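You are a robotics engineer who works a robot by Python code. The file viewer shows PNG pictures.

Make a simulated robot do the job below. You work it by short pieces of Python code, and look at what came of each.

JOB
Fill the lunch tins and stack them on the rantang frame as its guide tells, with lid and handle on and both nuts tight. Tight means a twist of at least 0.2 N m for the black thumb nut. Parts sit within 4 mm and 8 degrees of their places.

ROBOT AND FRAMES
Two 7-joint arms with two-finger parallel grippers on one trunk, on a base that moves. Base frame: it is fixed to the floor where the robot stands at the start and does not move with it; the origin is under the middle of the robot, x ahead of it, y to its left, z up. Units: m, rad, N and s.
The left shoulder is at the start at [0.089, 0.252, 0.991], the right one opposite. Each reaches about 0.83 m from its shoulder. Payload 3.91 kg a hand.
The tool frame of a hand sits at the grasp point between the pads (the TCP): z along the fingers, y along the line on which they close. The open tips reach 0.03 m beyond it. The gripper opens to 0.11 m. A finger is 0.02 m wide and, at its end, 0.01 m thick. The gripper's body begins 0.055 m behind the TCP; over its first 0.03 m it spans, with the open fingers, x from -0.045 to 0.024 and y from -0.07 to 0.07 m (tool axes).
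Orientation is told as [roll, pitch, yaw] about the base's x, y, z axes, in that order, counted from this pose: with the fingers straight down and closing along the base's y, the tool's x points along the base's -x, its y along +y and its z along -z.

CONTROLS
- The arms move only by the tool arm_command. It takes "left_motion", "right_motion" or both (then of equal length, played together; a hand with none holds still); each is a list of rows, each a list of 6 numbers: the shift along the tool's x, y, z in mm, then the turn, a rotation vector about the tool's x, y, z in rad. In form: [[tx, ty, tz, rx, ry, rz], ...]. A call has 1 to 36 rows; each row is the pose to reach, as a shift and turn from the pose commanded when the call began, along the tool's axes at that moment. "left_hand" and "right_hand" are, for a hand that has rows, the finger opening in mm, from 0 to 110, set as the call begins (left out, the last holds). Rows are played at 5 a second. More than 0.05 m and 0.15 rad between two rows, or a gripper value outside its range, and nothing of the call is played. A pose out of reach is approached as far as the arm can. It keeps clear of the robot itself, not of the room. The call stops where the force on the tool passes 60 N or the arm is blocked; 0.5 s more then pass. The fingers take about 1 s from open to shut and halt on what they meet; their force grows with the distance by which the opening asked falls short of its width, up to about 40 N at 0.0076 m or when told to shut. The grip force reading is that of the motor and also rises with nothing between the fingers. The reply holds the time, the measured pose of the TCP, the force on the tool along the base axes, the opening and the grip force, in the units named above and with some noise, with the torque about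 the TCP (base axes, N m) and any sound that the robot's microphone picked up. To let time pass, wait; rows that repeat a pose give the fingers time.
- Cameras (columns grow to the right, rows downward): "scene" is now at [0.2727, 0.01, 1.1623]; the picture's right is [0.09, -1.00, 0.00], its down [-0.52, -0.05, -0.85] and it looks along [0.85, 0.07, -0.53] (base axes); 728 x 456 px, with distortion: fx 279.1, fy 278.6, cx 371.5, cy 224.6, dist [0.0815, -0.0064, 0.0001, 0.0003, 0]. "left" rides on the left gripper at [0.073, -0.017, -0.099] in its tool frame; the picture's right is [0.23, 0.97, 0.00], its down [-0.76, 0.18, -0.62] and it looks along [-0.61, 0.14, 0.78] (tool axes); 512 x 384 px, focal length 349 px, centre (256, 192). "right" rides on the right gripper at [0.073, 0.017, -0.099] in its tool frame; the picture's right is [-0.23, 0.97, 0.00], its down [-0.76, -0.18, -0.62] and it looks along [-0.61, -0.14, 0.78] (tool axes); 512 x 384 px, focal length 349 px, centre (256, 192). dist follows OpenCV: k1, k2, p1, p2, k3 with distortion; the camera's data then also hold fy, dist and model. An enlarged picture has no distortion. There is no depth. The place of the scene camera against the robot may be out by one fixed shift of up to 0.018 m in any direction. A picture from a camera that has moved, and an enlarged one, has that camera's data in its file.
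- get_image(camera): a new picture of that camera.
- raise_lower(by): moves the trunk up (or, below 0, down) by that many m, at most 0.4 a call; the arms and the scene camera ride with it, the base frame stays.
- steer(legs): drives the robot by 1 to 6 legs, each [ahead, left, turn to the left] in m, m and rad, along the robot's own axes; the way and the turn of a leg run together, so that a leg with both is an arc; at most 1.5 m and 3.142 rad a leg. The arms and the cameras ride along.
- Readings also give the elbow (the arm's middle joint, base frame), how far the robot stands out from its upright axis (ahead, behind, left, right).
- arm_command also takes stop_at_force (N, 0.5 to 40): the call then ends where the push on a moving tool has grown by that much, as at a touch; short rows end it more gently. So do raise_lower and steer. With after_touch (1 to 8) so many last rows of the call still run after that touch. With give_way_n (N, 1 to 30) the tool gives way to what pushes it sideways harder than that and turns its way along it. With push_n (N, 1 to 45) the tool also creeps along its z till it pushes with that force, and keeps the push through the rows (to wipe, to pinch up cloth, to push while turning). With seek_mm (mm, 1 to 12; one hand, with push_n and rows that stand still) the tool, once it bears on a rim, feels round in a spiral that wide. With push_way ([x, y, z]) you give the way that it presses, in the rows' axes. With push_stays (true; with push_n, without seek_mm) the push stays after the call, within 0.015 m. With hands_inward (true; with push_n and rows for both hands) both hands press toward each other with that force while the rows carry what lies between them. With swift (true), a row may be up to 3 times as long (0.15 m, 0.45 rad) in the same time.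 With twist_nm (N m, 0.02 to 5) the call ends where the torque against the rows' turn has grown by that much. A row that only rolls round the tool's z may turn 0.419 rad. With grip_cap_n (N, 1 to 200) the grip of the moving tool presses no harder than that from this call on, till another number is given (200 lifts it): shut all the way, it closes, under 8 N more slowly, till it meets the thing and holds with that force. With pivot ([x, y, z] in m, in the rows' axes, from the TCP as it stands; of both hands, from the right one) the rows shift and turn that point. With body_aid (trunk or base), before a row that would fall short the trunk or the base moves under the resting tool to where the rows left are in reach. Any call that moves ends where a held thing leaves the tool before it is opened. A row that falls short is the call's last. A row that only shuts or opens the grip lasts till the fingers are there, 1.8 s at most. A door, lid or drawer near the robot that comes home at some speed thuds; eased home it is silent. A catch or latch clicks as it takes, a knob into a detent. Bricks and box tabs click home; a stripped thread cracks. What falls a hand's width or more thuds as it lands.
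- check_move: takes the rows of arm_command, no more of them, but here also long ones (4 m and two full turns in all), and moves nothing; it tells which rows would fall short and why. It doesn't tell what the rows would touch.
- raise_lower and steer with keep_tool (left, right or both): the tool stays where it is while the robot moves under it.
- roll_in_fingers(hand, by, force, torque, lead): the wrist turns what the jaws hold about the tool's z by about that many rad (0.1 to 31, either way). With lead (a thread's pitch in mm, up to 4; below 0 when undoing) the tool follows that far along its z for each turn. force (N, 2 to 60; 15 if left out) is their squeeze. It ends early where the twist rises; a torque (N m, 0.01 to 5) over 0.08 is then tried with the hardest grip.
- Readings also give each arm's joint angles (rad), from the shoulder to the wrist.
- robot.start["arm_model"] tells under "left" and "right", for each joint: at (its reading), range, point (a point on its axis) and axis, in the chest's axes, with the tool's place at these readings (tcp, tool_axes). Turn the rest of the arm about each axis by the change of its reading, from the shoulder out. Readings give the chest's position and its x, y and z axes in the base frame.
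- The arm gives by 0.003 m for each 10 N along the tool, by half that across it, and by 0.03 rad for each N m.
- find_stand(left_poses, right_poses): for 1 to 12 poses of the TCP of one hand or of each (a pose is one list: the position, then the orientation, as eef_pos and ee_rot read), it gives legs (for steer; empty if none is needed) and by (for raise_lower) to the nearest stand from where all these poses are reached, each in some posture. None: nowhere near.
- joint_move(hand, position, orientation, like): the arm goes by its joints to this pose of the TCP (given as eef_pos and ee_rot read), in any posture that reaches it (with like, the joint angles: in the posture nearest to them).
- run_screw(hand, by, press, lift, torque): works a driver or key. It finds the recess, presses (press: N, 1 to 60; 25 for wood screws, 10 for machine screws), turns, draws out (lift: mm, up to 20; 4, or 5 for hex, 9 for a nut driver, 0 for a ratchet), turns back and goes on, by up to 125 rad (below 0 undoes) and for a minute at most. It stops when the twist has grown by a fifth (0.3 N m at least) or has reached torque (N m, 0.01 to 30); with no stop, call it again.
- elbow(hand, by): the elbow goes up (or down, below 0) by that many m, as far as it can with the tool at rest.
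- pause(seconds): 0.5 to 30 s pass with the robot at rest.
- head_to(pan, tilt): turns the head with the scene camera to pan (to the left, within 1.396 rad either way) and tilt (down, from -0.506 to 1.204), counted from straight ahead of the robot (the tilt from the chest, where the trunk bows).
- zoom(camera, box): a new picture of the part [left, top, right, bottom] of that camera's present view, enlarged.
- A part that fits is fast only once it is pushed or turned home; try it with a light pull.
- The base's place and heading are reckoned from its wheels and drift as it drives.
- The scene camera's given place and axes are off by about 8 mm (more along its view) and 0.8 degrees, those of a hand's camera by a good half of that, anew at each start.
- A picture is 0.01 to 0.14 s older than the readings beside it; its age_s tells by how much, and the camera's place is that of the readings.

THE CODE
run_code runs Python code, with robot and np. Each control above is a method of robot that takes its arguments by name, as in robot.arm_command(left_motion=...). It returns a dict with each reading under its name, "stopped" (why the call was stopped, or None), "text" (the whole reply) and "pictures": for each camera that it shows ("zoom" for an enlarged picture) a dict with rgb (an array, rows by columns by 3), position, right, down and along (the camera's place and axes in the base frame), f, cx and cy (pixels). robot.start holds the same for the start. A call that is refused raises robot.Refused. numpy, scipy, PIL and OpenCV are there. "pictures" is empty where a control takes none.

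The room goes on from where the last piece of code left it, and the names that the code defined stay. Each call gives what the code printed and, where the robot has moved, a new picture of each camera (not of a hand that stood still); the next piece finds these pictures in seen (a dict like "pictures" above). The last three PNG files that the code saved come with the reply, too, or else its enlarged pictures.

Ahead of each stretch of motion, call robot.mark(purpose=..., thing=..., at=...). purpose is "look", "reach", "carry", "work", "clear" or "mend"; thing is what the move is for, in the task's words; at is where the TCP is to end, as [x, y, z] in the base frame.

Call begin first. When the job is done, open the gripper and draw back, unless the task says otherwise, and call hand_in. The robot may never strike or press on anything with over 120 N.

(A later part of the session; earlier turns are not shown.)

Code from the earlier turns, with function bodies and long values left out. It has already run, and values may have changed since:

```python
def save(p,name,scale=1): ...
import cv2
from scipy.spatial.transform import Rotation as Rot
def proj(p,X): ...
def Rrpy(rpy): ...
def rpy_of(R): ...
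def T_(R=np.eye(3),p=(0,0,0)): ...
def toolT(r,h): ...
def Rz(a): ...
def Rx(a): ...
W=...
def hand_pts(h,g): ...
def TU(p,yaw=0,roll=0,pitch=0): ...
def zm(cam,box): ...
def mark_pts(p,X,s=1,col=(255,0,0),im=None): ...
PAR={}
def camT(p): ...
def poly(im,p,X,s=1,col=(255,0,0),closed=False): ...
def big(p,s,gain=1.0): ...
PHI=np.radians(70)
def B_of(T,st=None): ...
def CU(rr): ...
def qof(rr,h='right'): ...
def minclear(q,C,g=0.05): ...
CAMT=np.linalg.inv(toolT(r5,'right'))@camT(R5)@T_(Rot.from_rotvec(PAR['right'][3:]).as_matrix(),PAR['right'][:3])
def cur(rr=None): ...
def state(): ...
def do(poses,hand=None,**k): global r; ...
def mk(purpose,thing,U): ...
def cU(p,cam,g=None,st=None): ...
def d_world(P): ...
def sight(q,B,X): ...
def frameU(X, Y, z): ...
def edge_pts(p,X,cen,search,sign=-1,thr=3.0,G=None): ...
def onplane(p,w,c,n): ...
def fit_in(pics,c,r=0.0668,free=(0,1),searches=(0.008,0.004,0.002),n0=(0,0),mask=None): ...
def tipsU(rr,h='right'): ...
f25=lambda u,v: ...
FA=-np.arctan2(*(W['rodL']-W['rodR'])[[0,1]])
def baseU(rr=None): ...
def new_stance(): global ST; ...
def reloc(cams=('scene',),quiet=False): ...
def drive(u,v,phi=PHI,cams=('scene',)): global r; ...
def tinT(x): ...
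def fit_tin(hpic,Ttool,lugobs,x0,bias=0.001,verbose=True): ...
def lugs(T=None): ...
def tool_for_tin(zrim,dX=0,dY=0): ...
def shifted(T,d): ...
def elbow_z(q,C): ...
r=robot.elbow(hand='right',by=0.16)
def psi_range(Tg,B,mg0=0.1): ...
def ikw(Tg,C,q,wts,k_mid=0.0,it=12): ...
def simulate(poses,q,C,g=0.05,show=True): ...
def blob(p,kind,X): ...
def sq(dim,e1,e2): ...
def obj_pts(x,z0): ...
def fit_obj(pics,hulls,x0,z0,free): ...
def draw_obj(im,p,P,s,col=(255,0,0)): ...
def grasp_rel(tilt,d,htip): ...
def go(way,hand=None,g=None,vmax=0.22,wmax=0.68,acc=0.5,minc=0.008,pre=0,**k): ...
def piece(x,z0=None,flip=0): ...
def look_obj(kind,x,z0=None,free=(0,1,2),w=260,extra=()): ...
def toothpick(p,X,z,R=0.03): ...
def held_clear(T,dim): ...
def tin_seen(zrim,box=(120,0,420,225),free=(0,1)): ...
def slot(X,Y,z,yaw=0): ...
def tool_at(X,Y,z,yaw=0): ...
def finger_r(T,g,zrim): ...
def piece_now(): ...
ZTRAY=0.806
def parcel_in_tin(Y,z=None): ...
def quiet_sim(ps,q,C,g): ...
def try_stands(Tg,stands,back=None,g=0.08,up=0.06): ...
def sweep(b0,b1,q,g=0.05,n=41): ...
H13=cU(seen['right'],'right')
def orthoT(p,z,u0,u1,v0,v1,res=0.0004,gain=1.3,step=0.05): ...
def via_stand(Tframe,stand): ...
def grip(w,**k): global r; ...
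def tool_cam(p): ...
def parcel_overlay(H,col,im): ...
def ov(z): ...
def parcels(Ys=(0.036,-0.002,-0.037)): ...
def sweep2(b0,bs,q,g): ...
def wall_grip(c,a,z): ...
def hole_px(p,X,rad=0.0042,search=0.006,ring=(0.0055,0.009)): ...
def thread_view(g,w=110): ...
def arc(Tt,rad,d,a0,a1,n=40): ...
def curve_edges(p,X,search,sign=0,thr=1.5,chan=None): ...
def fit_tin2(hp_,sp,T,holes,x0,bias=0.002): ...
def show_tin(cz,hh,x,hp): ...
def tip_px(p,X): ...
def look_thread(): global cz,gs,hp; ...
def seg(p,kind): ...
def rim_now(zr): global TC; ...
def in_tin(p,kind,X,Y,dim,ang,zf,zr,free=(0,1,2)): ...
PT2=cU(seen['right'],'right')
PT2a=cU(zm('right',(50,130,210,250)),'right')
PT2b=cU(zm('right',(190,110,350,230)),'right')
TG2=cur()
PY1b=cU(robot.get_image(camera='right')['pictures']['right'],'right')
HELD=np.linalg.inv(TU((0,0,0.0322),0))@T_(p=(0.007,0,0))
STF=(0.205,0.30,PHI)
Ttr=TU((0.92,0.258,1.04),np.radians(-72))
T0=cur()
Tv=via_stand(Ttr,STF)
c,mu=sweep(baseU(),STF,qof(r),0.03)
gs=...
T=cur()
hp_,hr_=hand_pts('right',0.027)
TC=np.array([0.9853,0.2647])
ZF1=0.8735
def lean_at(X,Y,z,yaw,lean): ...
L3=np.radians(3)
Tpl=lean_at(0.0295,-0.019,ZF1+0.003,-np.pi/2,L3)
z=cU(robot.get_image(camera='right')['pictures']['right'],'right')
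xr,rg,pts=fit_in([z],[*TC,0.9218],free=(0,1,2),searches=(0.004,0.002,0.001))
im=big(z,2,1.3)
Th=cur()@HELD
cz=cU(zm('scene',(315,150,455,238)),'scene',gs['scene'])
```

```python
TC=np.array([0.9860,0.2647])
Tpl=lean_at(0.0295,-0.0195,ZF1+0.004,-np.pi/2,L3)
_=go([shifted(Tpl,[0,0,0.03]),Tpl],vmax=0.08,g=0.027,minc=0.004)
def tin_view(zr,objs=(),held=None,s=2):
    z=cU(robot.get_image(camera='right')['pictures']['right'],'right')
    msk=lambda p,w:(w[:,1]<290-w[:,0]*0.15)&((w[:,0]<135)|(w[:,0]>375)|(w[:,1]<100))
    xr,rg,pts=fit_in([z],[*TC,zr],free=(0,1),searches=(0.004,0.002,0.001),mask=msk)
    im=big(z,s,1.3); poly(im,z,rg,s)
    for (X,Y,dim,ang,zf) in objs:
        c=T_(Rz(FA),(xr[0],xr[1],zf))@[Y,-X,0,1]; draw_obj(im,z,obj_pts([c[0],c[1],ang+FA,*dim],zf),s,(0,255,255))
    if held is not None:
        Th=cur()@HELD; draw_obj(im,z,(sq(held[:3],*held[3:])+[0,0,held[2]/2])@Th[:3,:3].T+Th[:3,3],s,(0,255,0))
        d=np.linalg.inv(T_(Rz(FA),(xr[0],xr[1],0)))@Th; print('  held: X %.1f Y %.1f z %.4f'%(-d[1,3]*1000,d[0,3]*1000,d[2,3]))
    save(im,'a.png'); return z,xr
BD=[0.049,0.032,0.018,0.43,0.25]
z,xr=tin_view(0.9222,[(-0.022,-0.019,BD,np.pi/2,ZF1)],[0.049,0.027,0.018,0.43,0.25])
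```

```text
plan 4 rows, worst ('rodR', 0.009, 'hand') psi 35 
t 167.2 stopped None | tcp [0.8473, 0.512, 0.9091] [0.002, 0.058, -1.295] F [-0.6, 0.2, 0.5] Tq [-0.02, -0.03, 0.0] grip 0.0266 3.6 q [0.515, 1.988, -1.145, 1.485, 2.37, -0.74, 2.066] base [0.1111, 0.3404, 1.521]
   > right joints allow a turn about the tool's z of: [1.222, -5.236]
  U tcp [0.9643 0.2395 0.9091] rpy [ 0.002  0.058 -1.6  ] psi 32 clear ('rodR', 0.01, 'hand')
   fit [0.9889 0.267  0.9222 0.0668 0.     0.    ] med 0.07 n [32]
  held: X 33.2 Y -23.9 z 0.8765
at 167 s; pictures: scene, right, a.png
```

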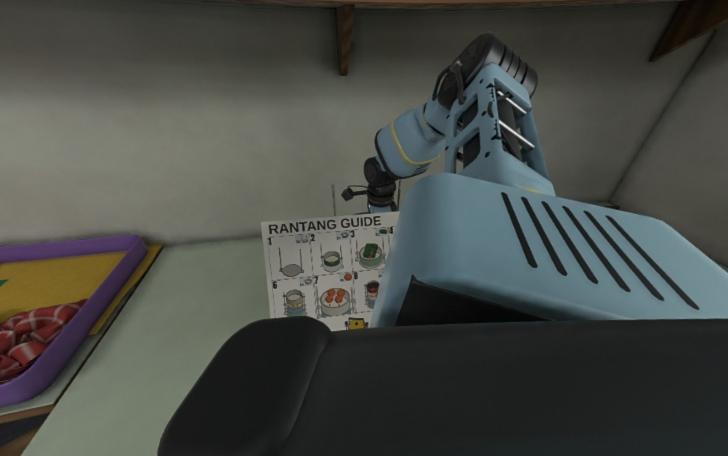

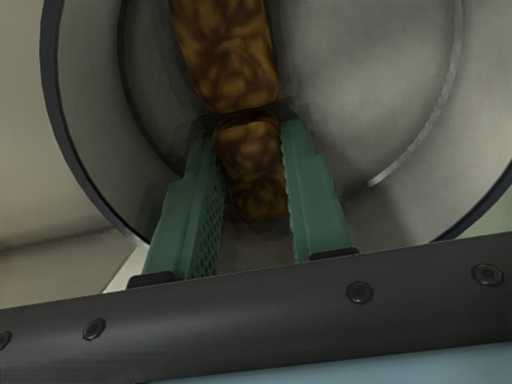

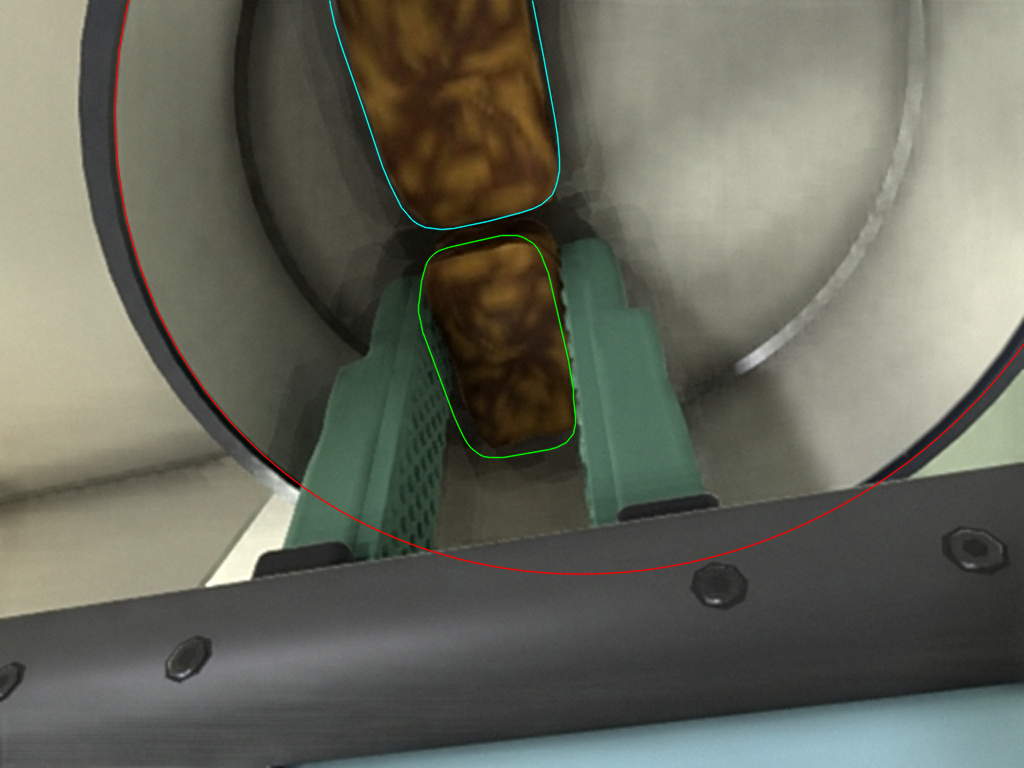

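```python
rr=robot.get_image(camera='right'); print([k for k in rr.keys()]); print(rr['text'][:600])
p=rr['pictures']['right']; print(p['position'],p.get('age_s'))
print((toolT(r,'right')@[0.073,0.017,-0.099,1]).round(4))
```

```text
['stopped', 'text', 'taken', 'pictures']
taken
[0.8471 0.5829 1.0117] 0.034
[0.8452 0.5812 1.0122 1.    ]
at 167 s; pictures: none, as the robot has not moved
```

```python
print(CAMT)
Tt=camT(p)@np.linalg.inv(CAMT); print(Tt[:3,3],rpy_of(Tt[:3,:3]),r['right_eef_pos'],r['right_ee_rot'])
print({k:v for k,v in PAR.items() if isinstance(k,str) or k[0] not in('g','st')}.keys())
```

```text
[[-0.2231 -0.7638 -0.6056  0.0777]
 [ 0.9748 -0.1792 -0.1331  0.0193]
 [-0.0069 -0.62    0.7845 -0.0995]
 [ 0.      0.      0.      1.    ]]
[0.8474 0.508  0.9083] [-0.0052  0.0533 -1.2998] [0.8473, 0.512, 0.9091] [0.002, 0.058, -1.295]
dict_keys(['scene', 'left', 'right', 'shift', 'pad', 'card', ('k', 3), ('k', 10), ('k', 11), ('k', 12), ('k', 14), ('k', 17), ('k', 20), ('k', 21), ('k', 23), ('k', 24), ('k', 26), ('k', 27), ('k', 28), ('k', 29), ('k', 31), ('k', 34), ('k', 35), ('k', 37), ('k', 38), ('k', 39), ('k', 40), ('k', 41), ('k', 42), ('k', 45), ('k', 46), ('k', 52), ('k', 53), ('k', 58), ('k', 59), ('k', 60), ('k', 66), ('k', 68), ('k', 70), ('k', 72), ('k', 73), ('k', 75), ('k', 77), ('k', 78), ('k', 79), ('k', 81), ('k', 82), ('k', 83), ('k', 84), ('k', 86), ('k', 87), ('k', 88), ('k', 90), ('k', 92), ('k', 94), ('k', 95), ('k', 97), ('k', 100), ('k', 101), ('k', 104), ('k', 106), ('k', 107), ('k', 0), ('k', 2), ('k', 4), ('k', 6), ('k', 7), ('k', 9), ('k', 13), ('k', 15), ('k', 18), ('k', 19), ('k', 22), ('k', 25), ('k', 30), ('k', 32), ('k', 33), ('k', 36), ('k', 43), ('k', 44), ('k', 47), ('k', 48), ('k', 49), ('k', 56), ('k', 57), ('k', 61),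 ('k', 62), ('k', 63), ('k', 65), ('k', 67), ('k', 69), ('k', 71), ('k', 74), ('k', 76), ('k', 80), ('k', 85), ('k', 89), ('k', 93), ('k', 96), ('k', 98), ('k', 102), ('k', 103), ('k', 105), ('k', 108), ('k', 109), ('k', 1), ('k', 5), ('k', 8), ('k', 16), ('k', 50), ('k', 51), ('k', 54), ('k', 55), ('k', 64), ('k', 91), ('k', 99), ('p', 'tC2'), ('p', 'redL'), ('p', 'tA2'), ('p', 'rodL'), ('p', 'hL'), ('p', 'tA1'), ('p', 'whiteF'), ('p', 'blueL'), ('p', 'tB2'), ('p', 'rodR'), ('p', 'nut1'), ('p', 'knob'), ('p', 'redR'), ('p', 'tB1'), ('p', 'tC1'), ('p', 'greenF'), ('p', 'hR'), ('p', 'nut2'), ('p', 'blueR'), ('p', 'footR')])
at 167 s; pictures: none, as the robot has not moved
```

```python
M0=np.linalg.inv(toolT(robot.start,'right'))@camT(robot.start['pictures']['right']); print(M0)
print(M0@T_(Rot.from_rotvec(PAR['right'][3:]).as_matrix(),PAR['right'][:3])-CAMT)
def refresh(quiet=False):
    global r
    p=robot.get_image(camera='right')['pictures']['right']; T=camT(p)@np.linalg.inv(M0); d=(T[:3,3]-np.array(r['right_eef_pos']))*1000
    r=dict(r); r['right_eef_pos']=[float(a) for a in T[:3,3]]; r['right_ee_rot']=[float(a) for a in rpy_of(T[:3,:3])]
    if not quiet: print('  settled by mm',d.round(1),'U tcp',cur()[:3,3].round(4),rpy_of(cur()[:3,:3]).round(3))
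    return p
refresh()
z,xr=tin_view(0.9222,[(-0.022,-0.019,BD,np.pi/2,ZF1)],[0.049,0.027,0.018,0.43,0.25])
```

```text
[[-0.2251 -0.7617 -0.6075  0.0717]
 [ 0.9743 -0.1763 -0.14    0.0163]
 [-0.0005 -0.6234  0.7819 -0.0991]
 [ 0.      0.      0.      1.    ]]
[[ 0.0008  0.0006 -0.0011 -0.0002]
 [ 0.0002  0.0019 -0.001  -0.0006]
 [ 0.0017 -0.0013 -0.001  -0.0015]
 [ 0.      0.      0.      0.    ]]
  settled by mm [ 2.1  2.9 -0.4] U tcp [0.9672 0.2417 0.9087] [ 0.002  0.056 -1.602]
   fit [0.9889 0.267  0.9222 0.0668 0.     0.    ] med 0.05 n [32]
  held: X 31.0 Y -21.0 z 0.8761
at 167 s; pictures: a.png
```

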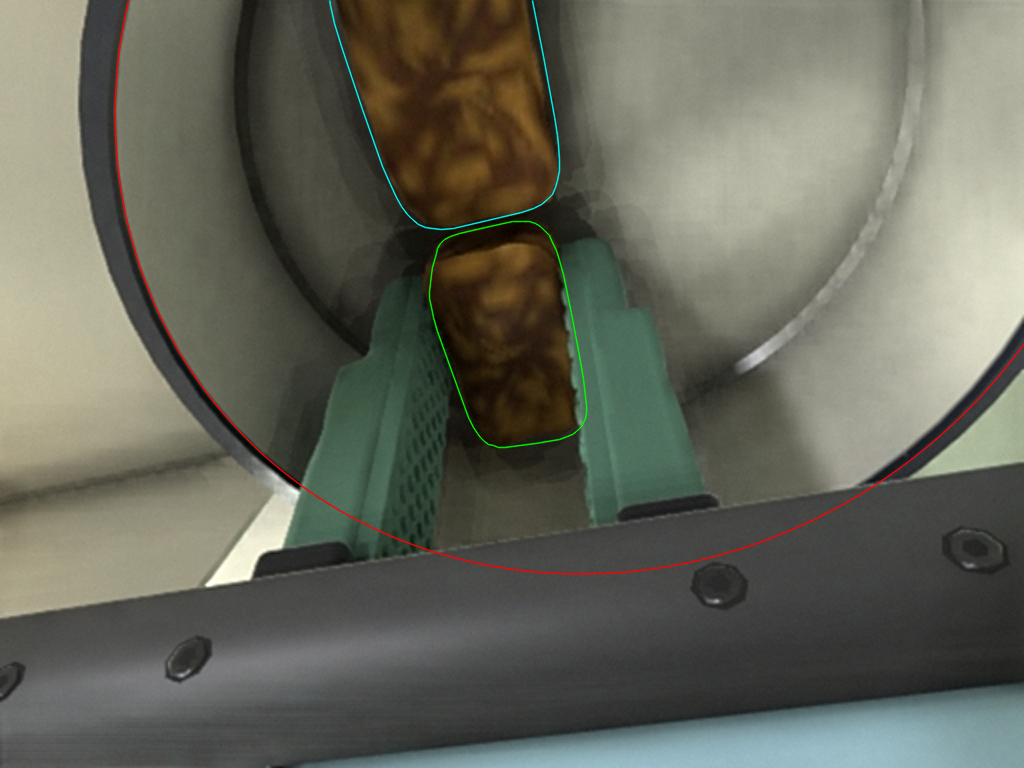

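```python
print(r['pictures'].keys())
T_old=T_(Rrpy([0.002,0.058,-1.295]),[0.8473,0.512,0.9091])
if 'right' in r['pictures']:
    print(np.linalg.inv(T_old)@camT(r['pictures']['right'])); print(r['pictures']['right']['position'],seen['right']['position'])
print(seen['right']['position'], p['position'])
for nm,(pp,TT_) in dict(g2=(PY1b,TG2)).items():
    print(np.linalg.inv(TT_)@camT(pp))
print(np.linalg.inv(toolT(robot.start,'left'))@camT(robot.start['pictures']['left']))
```

```text
dict_keys([])
[0.8471 0.5829 1.0117] [0.8471 0.5829 1.0117]
[[-0.2238 -0.7632 -0.6062  0.0774]
 [ 0.9746 -0.1799 -0.1333  0.0178]
 [-0.0073 -0.6206  0.7841 -0.1   ]
 [ 0.      0.      0.      1.    ]]
[[ 0.2267 -0.7629 -0.6054  0.0738]
 [ 0.974   0.1769  0.1419 -0.014 ]
 [-0.0012 -0.6218  0.7831 -0.0987]
 [ 0.      0.      0.      1.    ]]
at 167 s; pictures: none, as the robot has not moved
```

```python
CAMC=np.linalg.inv(TG2)@camT(PY1b)
def tool_seen(p): return camT(p)@np.linalg.inv(CAMC)
def refresh(quiet=False):
    global r
    p=robot.get_image(camera='right')['pictures']['right']; T=B_of(tool_seen(cU(p,'right'))); d=(T[:3,3]-np.array(r['right_eef_pos']))*1000
    r=dict(r); r['right_eef_pos']=[float(a) for a in T[:3,3]]; r['right_ee_rot']=[float(a) for a in rpy_of(T[:3,:3])]
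    if not quiet: print('  settled by mm',d.round(1),'U tcp',cur()[:3,3].round(4),rpy_of(cur()[:3,:3]).round(3))
    return p
def dXY(dX,dY,dz=0): return np.array([dY*np.cos(FA)+dX*np.sin(FA),dY*np.sin(FA)-dX*np.cos(FA),dz])
refresh(); T0=cur()
mk('work','brown piece (tempeh) 1, nudged to its place',shifted(T0,dXY(-0.0085,0.0025)))
_=do([shifted(T0,dXY(a,b,-0.001)) for a,b in((-0.002,0.002),(-0.005,0.0025),(-0.0075,0.0025),(-0.0085,0.0025))],stop_at_force=4)
refresh()
z,xr=tin_view(0.9222,[(-0.027,-0.019,BD,np.pi/2,ZF1)],[0.049,0.027,0.018,0.43,0.25])
```

```text
settled by mm [0.7 0.1 1. ] U tcp [0.9679 0.2416 0.9097] [ 0.     0.056 -1.601]
t 168.6 stopped None | tcp [0.8481, 0.5215, 0.9085] [0.002, 0.056, -1.295] F [0.3, -0.9, 0.1] Tq [-0.01, -0.01, 0.02] grip 0.0266 3.5 q [0.496, 1.974, -1.107, 1.47, 2.351, -0.754, 2.089] base [0.111, 0.3404, 1.521]
   > right joints allow a turn about the tool's z of: [1.222, -5.236]
  U tcp [0.9679 0.2484 0.9085] rpy [ 0.002  0.056 -1.6  ] psi 33 clear ('rodL', 0.003, 'hand')
  settled by mm [1.7 1.7 2.2] U tcp [0.97   0.2495 0.9107] [-0.     0.056 -1.599]
   fit [0.9864 0.2661 0.9222 0.0668 0.     0.    ] med 0.04 n [46]
  held: X 22.2 Y -16.0 z 0.8781
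at 169 s; pictures: scene, right, a.png
```

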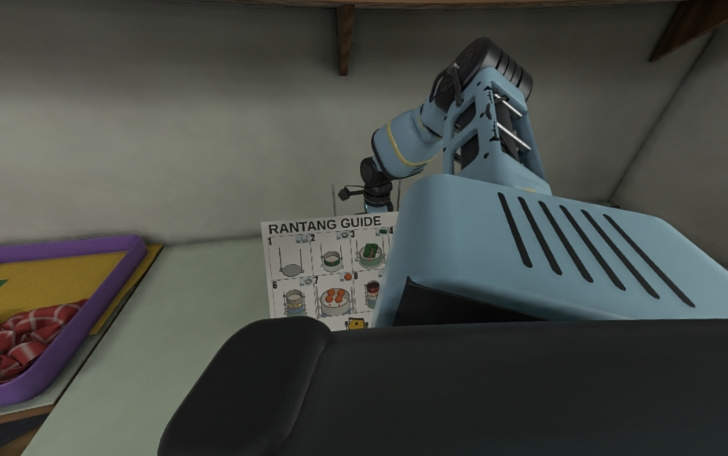

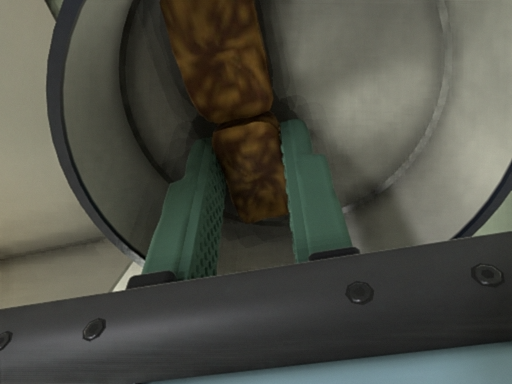

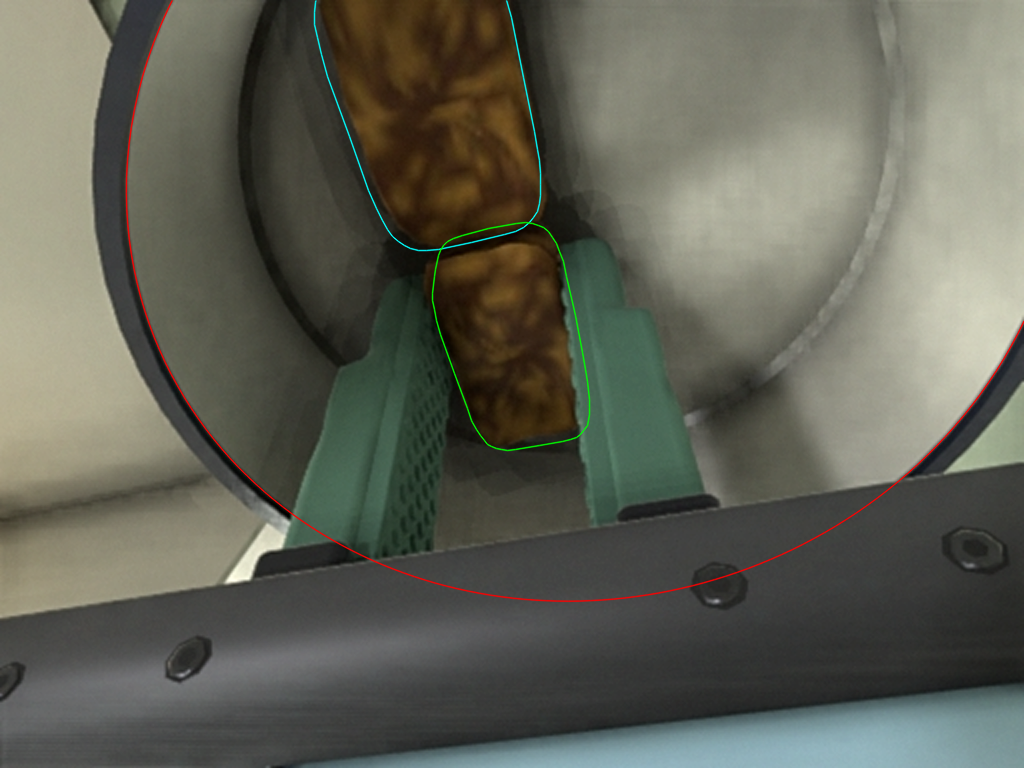

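```python
CAMC=CAMT.copy(); refresh(); T0=cur()
mk('carry','brown piece (tempeh) 2',shifted(T0,dXY(0.005,-0.0015,-0.004)))
_=do([shifted(T0,dXY(a,b,c)) for a,b,c in((0.0025,-0.001,0),(0.005,-0.0015,-0.001),(0.005,-0.0015,-0.003),(0.005,-0.0015,-0.005))],stop_at_force=1.5)
refresh()
z,xr=tin_view(0.9222,[(-0.027,-0.019,BD,np.pi/2,ZF1)],[0.049,0.027,0.018,0.43,0.25])
```

```text
settled by mm [-1.3 -0.8  0.6] U tcp [0.9685 0.2492 0.9112] [-0.     0.056 -1.599]
t 170.2 stopped stopped in row 4 (right hand): the force on the tool changed by as much as was asked; the commanded pose now lies on the row's line, as far along as the tool got | tcp [0.8477, 0.5169, 0.9054] [0.002, 0.056, -1.295] F [-0.5, 0.5, 0.0] Tq [0.01, -0.02, -0.01] grip 0.0266 3.6 q [0.504, 1.972, -1.127, 1.471, 2.358, -0.744, 2.079] base [0.1111, 0.3404, 1.521]
   > right joints allow a turn about the tool's z of: [1.222, -5.236]
   > stopped in row 4 (right hand): the force on the tool changed by as much as was asked; the commanded pose now lies on the row's line, as far along as the tool got
  U tcp [0.9661 0.2441 0.9054] rpy [ 0.002  0.056 -1.6  ] psi 32 clear ('rodL', 0.008, 'hand')
  settled by mm [0.7 0.9 1.7] U tcp [0.967  0.2448 0.9071] [-0.     0.055 -1.6  ]
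   fit [0.987  0.2665 0.9222 0.0668 0.     0.    ] med 0.07 n [35]
  held: X 27.4 Y -19.4 z 0.8745
at 170 s; pictures: scene, right, a.png
```

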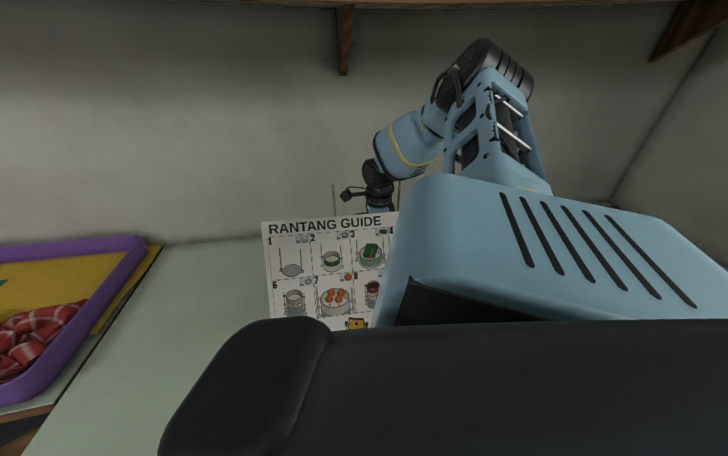

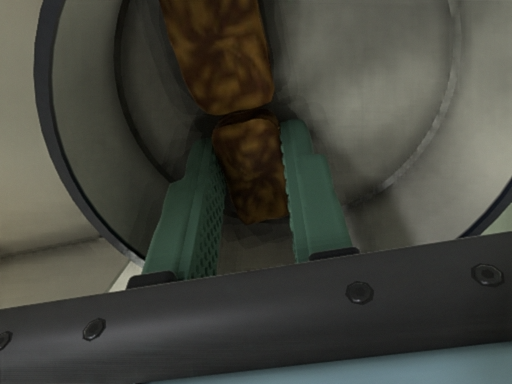

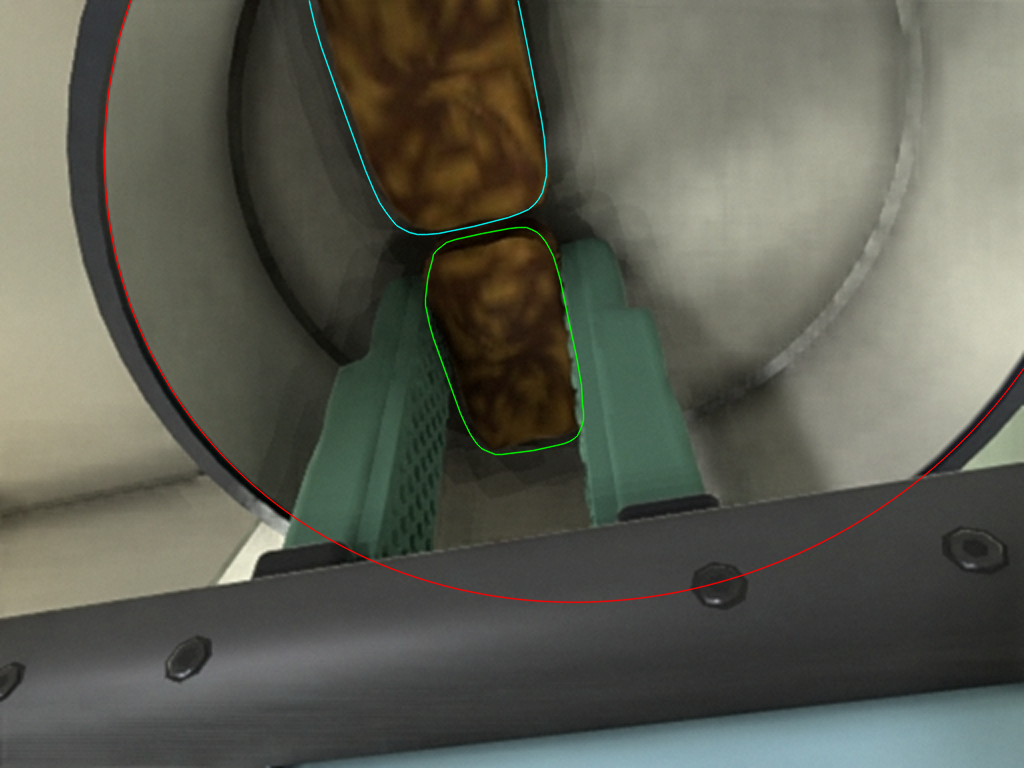

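```python
CAMC=CAMT.copy(); CAMC[:3,3]=[0.0773,0.0190,-0.1008]
save(big(PT2a,2,1.5),'a.png'); save(big(PT2b,2,1.5),'b.png')
save(orthoT(PT2,0.826,0.90,1.08,-0.67,-0.33,res=0.00028,gain=1.5,step=0.02),'c.png')
print(PT2['position'],H13['position'])
```

```text
[ 0.724  -0.4503  1.142 ] [ 0.7376 -0.2867  1.1307]
at 170 s; pictures: a.png, b.png, c.png
```

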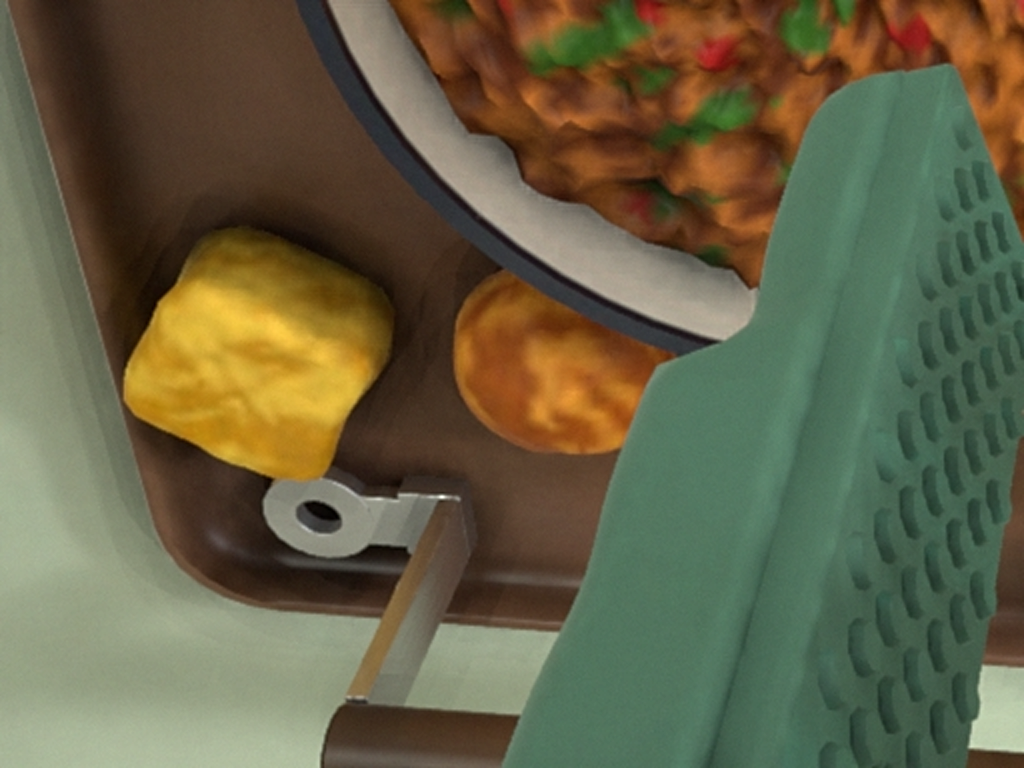

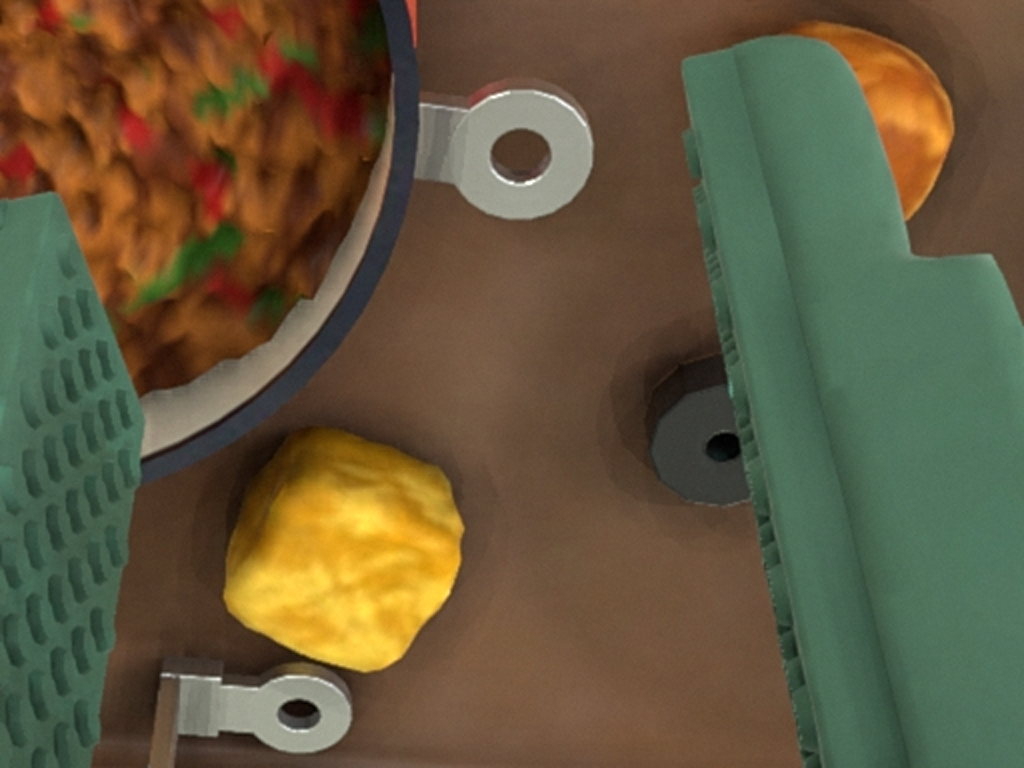

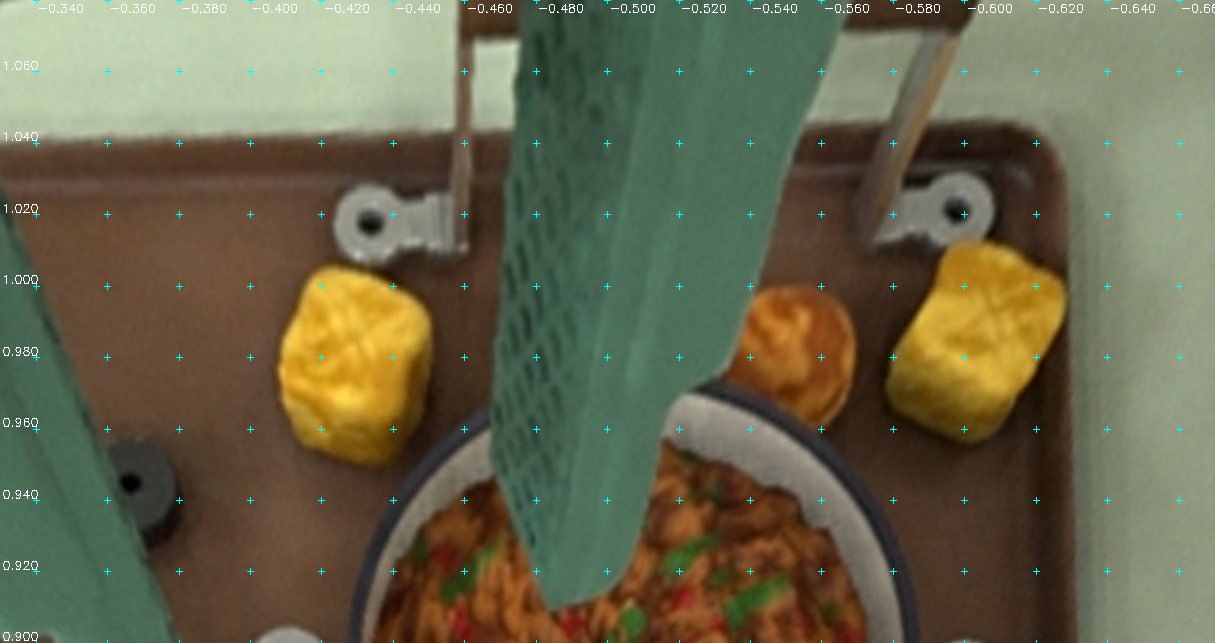

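```python
YD=[0.034,0.034,0.026,0.4,0.35]
ims=[]
res={}
for nm,c,a0,pz in(('y3',(0.985,-0.603),-0.45,PT2a),('y2',(0.982,-0.431),-0.35,PT2b)):
    h=blob(pz,'yellow',[*c,0.82]); h13=blob(H13,'yellow',[c[0]+0.003,c[1]-0.003,0.82])
    x=fit_obj([pz],[h],[*c,a0,*YD],ZTRAY,(0,1,2,3,4,5)); 
    x2=fit_obj([H13],[h13],x,ZTRAY,(0,1))
    x3=fit_obj([pz,H13],[h,h13-(proj(H13,[*x2[:2],0.82])-proj(H13,[*x[:2],0.82]))],x,ZTRAY,(0,1,2,3,4,5,6,7)); res[nm]=x3
    im=big(pz,1,1.5); draw_obj(im,pz,obj_pts(x3,ZTRAY),1); ims.append(im)
save(np.hstack(ims),'a.png')
for nm in ('h13a','h13b','h13c'):
    print(nm, nm in globals())
```

```text
obj [ 0.9918 -0.6072 -0.3931  0.0435  0.0397  0.0202  0.4     0.35  ] med 0.35 max 10.6
   obj [ 0.9933 -0.6073 -0.3931  0.0435  0.0397  0.0202  0.4     0.35  ] med 0.94 max 4.3
   obj [ 0.9928 -0.6084 -0.3736  0.0446  0.0433  0.017   0.6549  0.1111] med 0.57 max 8.2
   obj [ 0.982  -0.4291 -0.3992  0.0367  0.0371  0.0276  0.4     0.35  ] med 0.27 max 1.2
   obj [ 0.9827 -0.4282 -0.3992  0.0367  0.0371  0.0276  0.4     0.35  ] med 0.75 max 3.7
   obj [ 0.9817 -0.4291 -0.3658  0.0398  0.0401  0.0283  0.6292  0.3684] med 0.36 max 2.2
h13a True
h13b True
h13c True
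at 170 s; pictures: a.png
```

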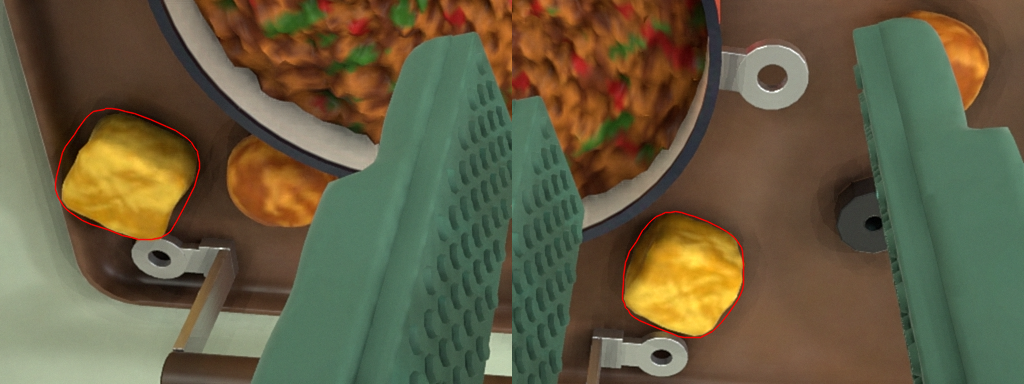

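```python
refresh(); T0=cur(); Tt=TU((0.922,0.262,1.04),np.radians(-22))
mk('clear','brown piece (tempeh) 2',Tt)
_=go([shifted(T0,[0,0,0.03]),shifted(T0,[0,0,0.072]),TU((0.945,0.252,1.015),np.radians(-68)),Tt],hand=38,pre=2,g=0.038,minc=0.005)
try_stands(TU((0.982,-0.429,0.845),np.radians(-22)),[(-0.3,70),(-0.25,70),(-0.2,70),(-0.15,70),(-0.2,60),(-0.15,60)],g=0.05)
```

```text
settled by mm [ 0.1  0.5 -1.3] U tcp [0.9673 0.2452 0.9058] [-0.     0.055 -1.6  ]
 plan 15 rows, worst ('rodL', 0.007, 'hand') psi 55 
t 173.7 stopped None | tcp [0.7991, 0.5179, 1.0387] [0.004, 0.0, -0.079] F [-0.5, 0.5, -0.1] Tq [0.04, -0.02, -0.02] grip 0.0375 0.1 q [0.792, 2.232, -1.054, 1.731, 2.162, -1.051, 1.117] base [0.1111, 0.3404, 1.521]
   > right joints allow a turn about the tool's z of: [2.269, -4.189]
  U tcp [0.92   0.2596 1.0387] rpy [ 0.004  0.    -0.384] psi 46 clear ('shelf', 0.055, 'fore')
-0.3 70 rows 8 psi 35 -> 52 True margin 0.33 0.35 clear 0.057 q4 1.29 from [ 0.92 -0.33]
-0.25 70 rows 9 psi 34 -> 53 True margin 0.32 0.35 clear 0.056 q4 1.23 from [ 0.92 -0.28]
-0.2 70 rows 10 psi 33 -> 53 True margin 0.31 0.33 clear 0.055 q4 1.13 from [ 0.92 -0.23]
-0.15 70 rows 11 psi 35 -> 53 True margin 0.30 0.31 clear 0.055 q4 1.00 from [ 0.92 -0.18]
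-0.2 60 rows 8 psi 40 -> 51 True margin 0.34 0.35 clear 0.067 q4 1.15 from [ 0.91 -0.36]
-0.15 60 rows 9 psi 36 -> 54 True margin 0.33 0.37 clear 0.066 q4 1.05 from [ 0.91 -0.31]
at 174 s; pictures: scene, right
```

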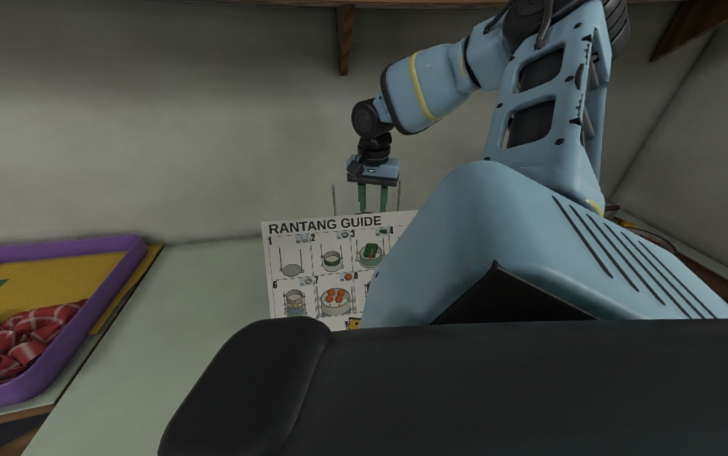

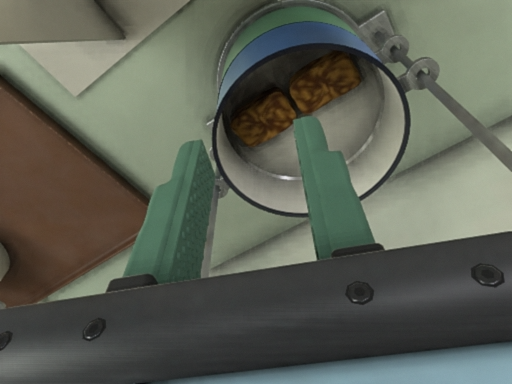

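```python
def check_tin(box,zr,objs,s=2,gain=1.4):
    z=cU(zm('right',box),'right')
    xr,rg,pts=fit_in([z],[*TC,zr],free=(0,1,2),searches=(0.004,0.002,0.001))
    im=big(z,s,gain); poly(im,z,rg,s)
    for (X,Y,dim,ang,dz) in objs:
        zf=xr[2]-dz; c=T_(Rz(FA),(xr[0],xr[1],zf))@[Y,-X,0,1]; draw_obj(im,z,obj_pts([c[0],c[1],ang+FA,*dim],zf),s,(0,255,255))
    save(im,'a.png'); return z,xr
BROWNS=[(-0.027,-0.019,BD,np.pi/2,0.0485),(0.027,-0.019,BD,np.pi/2,0.0485)]
z,xr=check_tin((195,40,435,220),0.9222,BROWNS)
st=(0.21,-0.2,np.radians(64)); sweep(baseU(),st,qof(r),0.04)
```

```text
fit [0.9841 0.2653 0.9212 0.0668 0.     0.    ] med 0.11 n [127]
 sweep worst ('rodR', 0.033, 'hand') [0.926 0.151 1.038] max base u 0.216 tool end [ 0.916 -0.303  1.038]
at 174 s; pictures: a.png
```

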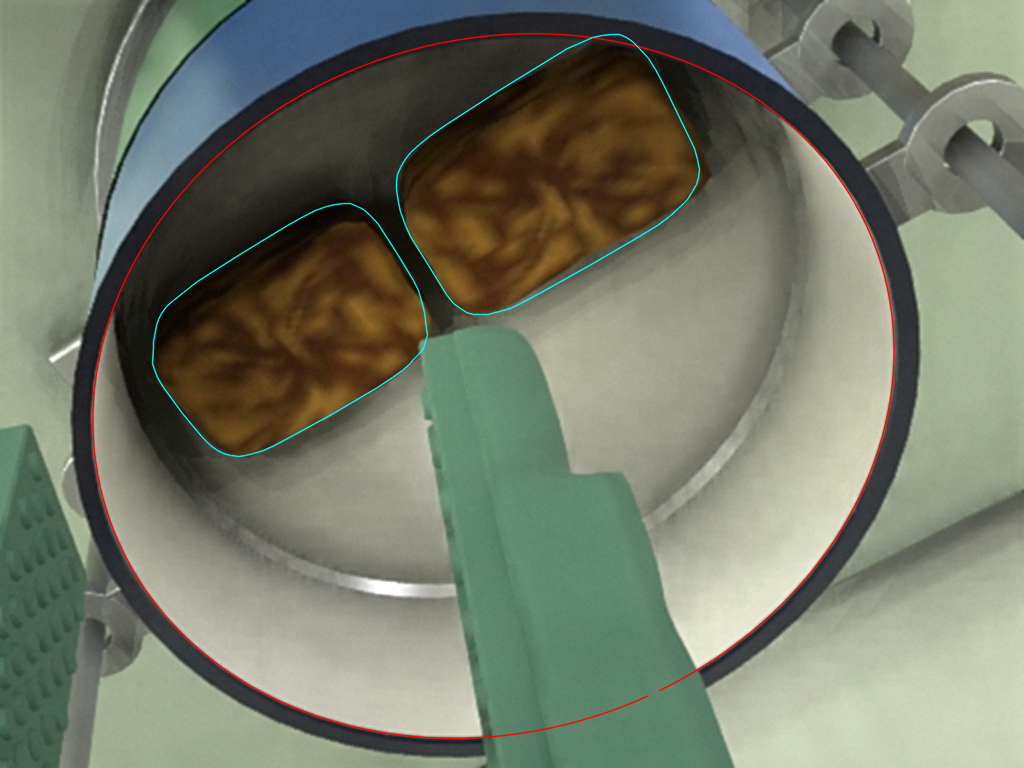

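```python
mk('reach','yellow piece (tofu) 1',[0.982,-0.429,0.845])
gs=drive(*st)
PT3=cU(robot.get_image(camera='right')['pictures']['right'],'right'); PT3z=cU(zm('right',(60,40,300,220)),'right')
save(big(PT3z,2,1.4),'a.png')
```

```text
leg [-0.457  -0.1949 -0.0995]
t 177.0 stopped None | tcp [0.9615, -0.0291, 1.0391] [0.005, 0.003, -0.185] F [-0.1, -0.3, 0.3] Tq [0.03, -0.02, 0.01] grip 0.0375 0.0 q [0.791, 2.231, -1.054, 1.73, 2.162, -1.051, 1.119] base [0.2548, -0.135, 1.41]
scene S118 card matches 65
rms 0.44 n 65 bad []
('st', 15) [2.8 3.4 1.5] +- [0.6 0.6 1. ]
  base [ 0.2075 -0.2015  1.1115]
  U tcp [ 0.9141 -0.3081  1.0391] rpy [ 0.005  0.003 -0.483] psi 46 clear ('shelf', 0.06, 'fore')
at 177 s; pictures: scene, right, left, a.png
```

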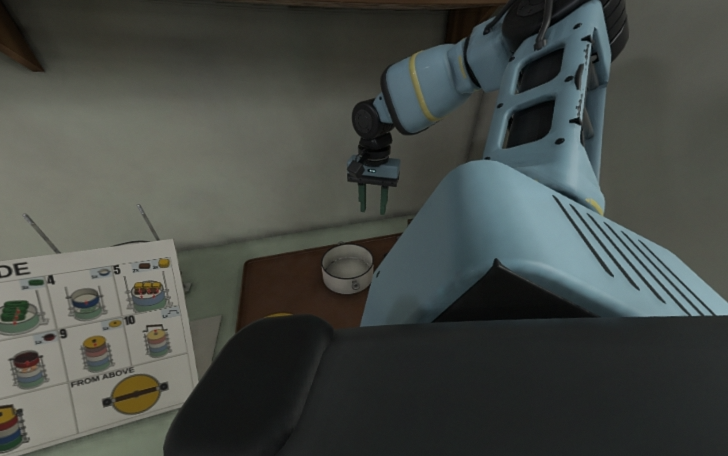

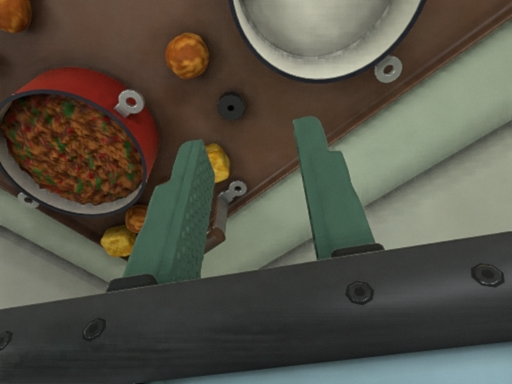

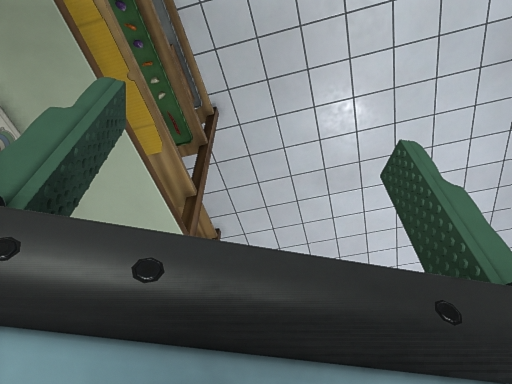

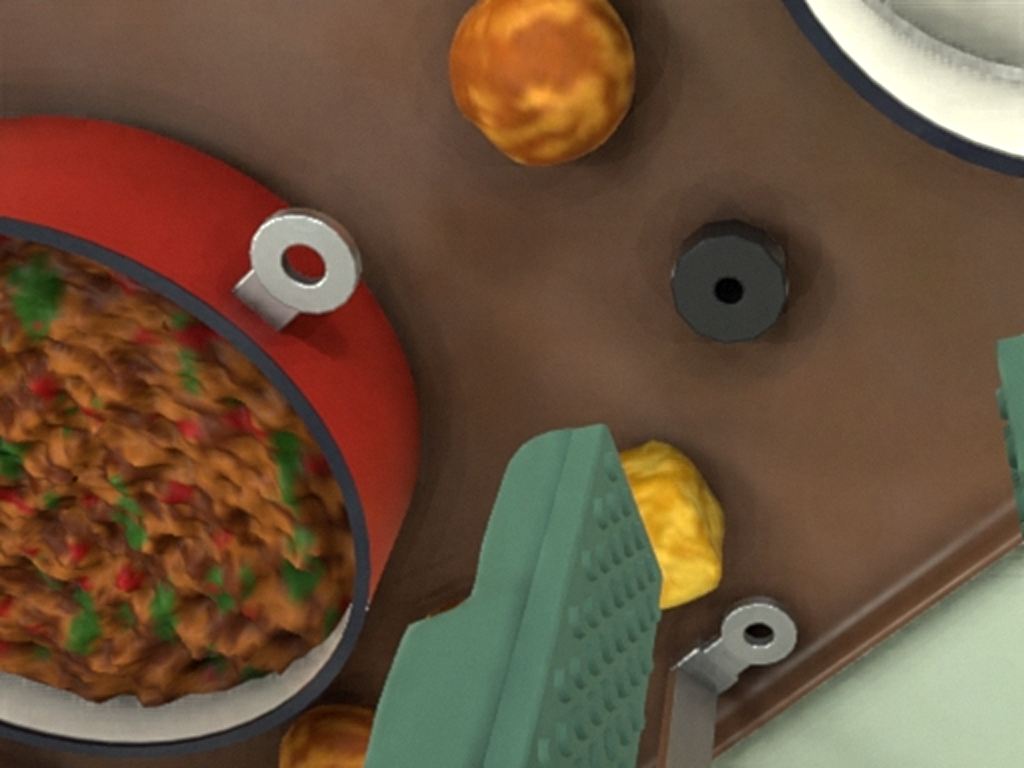

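```python
Tp=TU((0.980,-0.429,0.902),np.radians(-22))
_=go([TU((0.962,-0.40,0.97),np.radians(-24)),Tp],hand=52)
refresh()
zy=cU(zm('right',(150,20,350,170)),'right')
def seg(p,kind,_s=seg):
    if kind=='yellow':
        a=cv2.GaussianBlur(np.asarray(p['rgb']),(0,0),1.0).astype(np.float32); R,G,B=a[...,0],a[...,1],a[...,2]
        m=(G>R*0.58)&(B<G*0.42)&(R>G*1.05)&(R>60)
        return cv2.morphologyEx(m.astype(np.uint8),cv2.MORPH_OPEN,np.ones((3,3),np.uint8))
    return _s(p,kind)
h=blob(zy,'yellow',[0.982,-0.429,0.82])
xy_=fit_obj([zy],[h],[0.982,-0.429,-0.38,0.037,0.037,0.027,0.45,0.35],ZTRAY,(0,1,2,3,4,6))
im=big(zy,2,1.3); draw_obj(im,zy,obj_pts(xy_,ZTRAY),2); cv2.polylines(im,[(h*2).astype(np.int32)],True,(0,255,255),1); save(im,'a.png')
```

```text
plan 7 rows, worst ('shelf', 0.062, 'fore') psi 41 
t 178.7 stopped None | tcp [1.0604, -0.1253, 0.9024] [0.0, 0.0, -0.09] F [0.3, 0.0, -0.1] Tq [-0.01, 0.02, 0.0] grip 0.0518 0.0 q [0.986, 1.915, -1.534, 1.229, 2.255, -0.922, 0.586] base [0.2549, -0.1351, 1.41]
   > right joints allow a turn about the tool's z of: [2.618, -3.665]
  U tcp [ 0.9803 -0.4292  0.9024] rpy [ 0.     0.    -0.388] psi 39 clear ('wall', 0.113, 'wrist')
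  settled by mm [-0.8 -0.3 -0.3] U tcp [ 0.9795 -0.4292  0.9021] [-0.002 -0.002 -0.389]
   obj [ 0.9839 -0.4322 -0.3012  0.0375  0.0381  0.027   0.5663  0.35  ] med 0.32 max 1.0
at 179 s; pictures: scene, right, a.png
```

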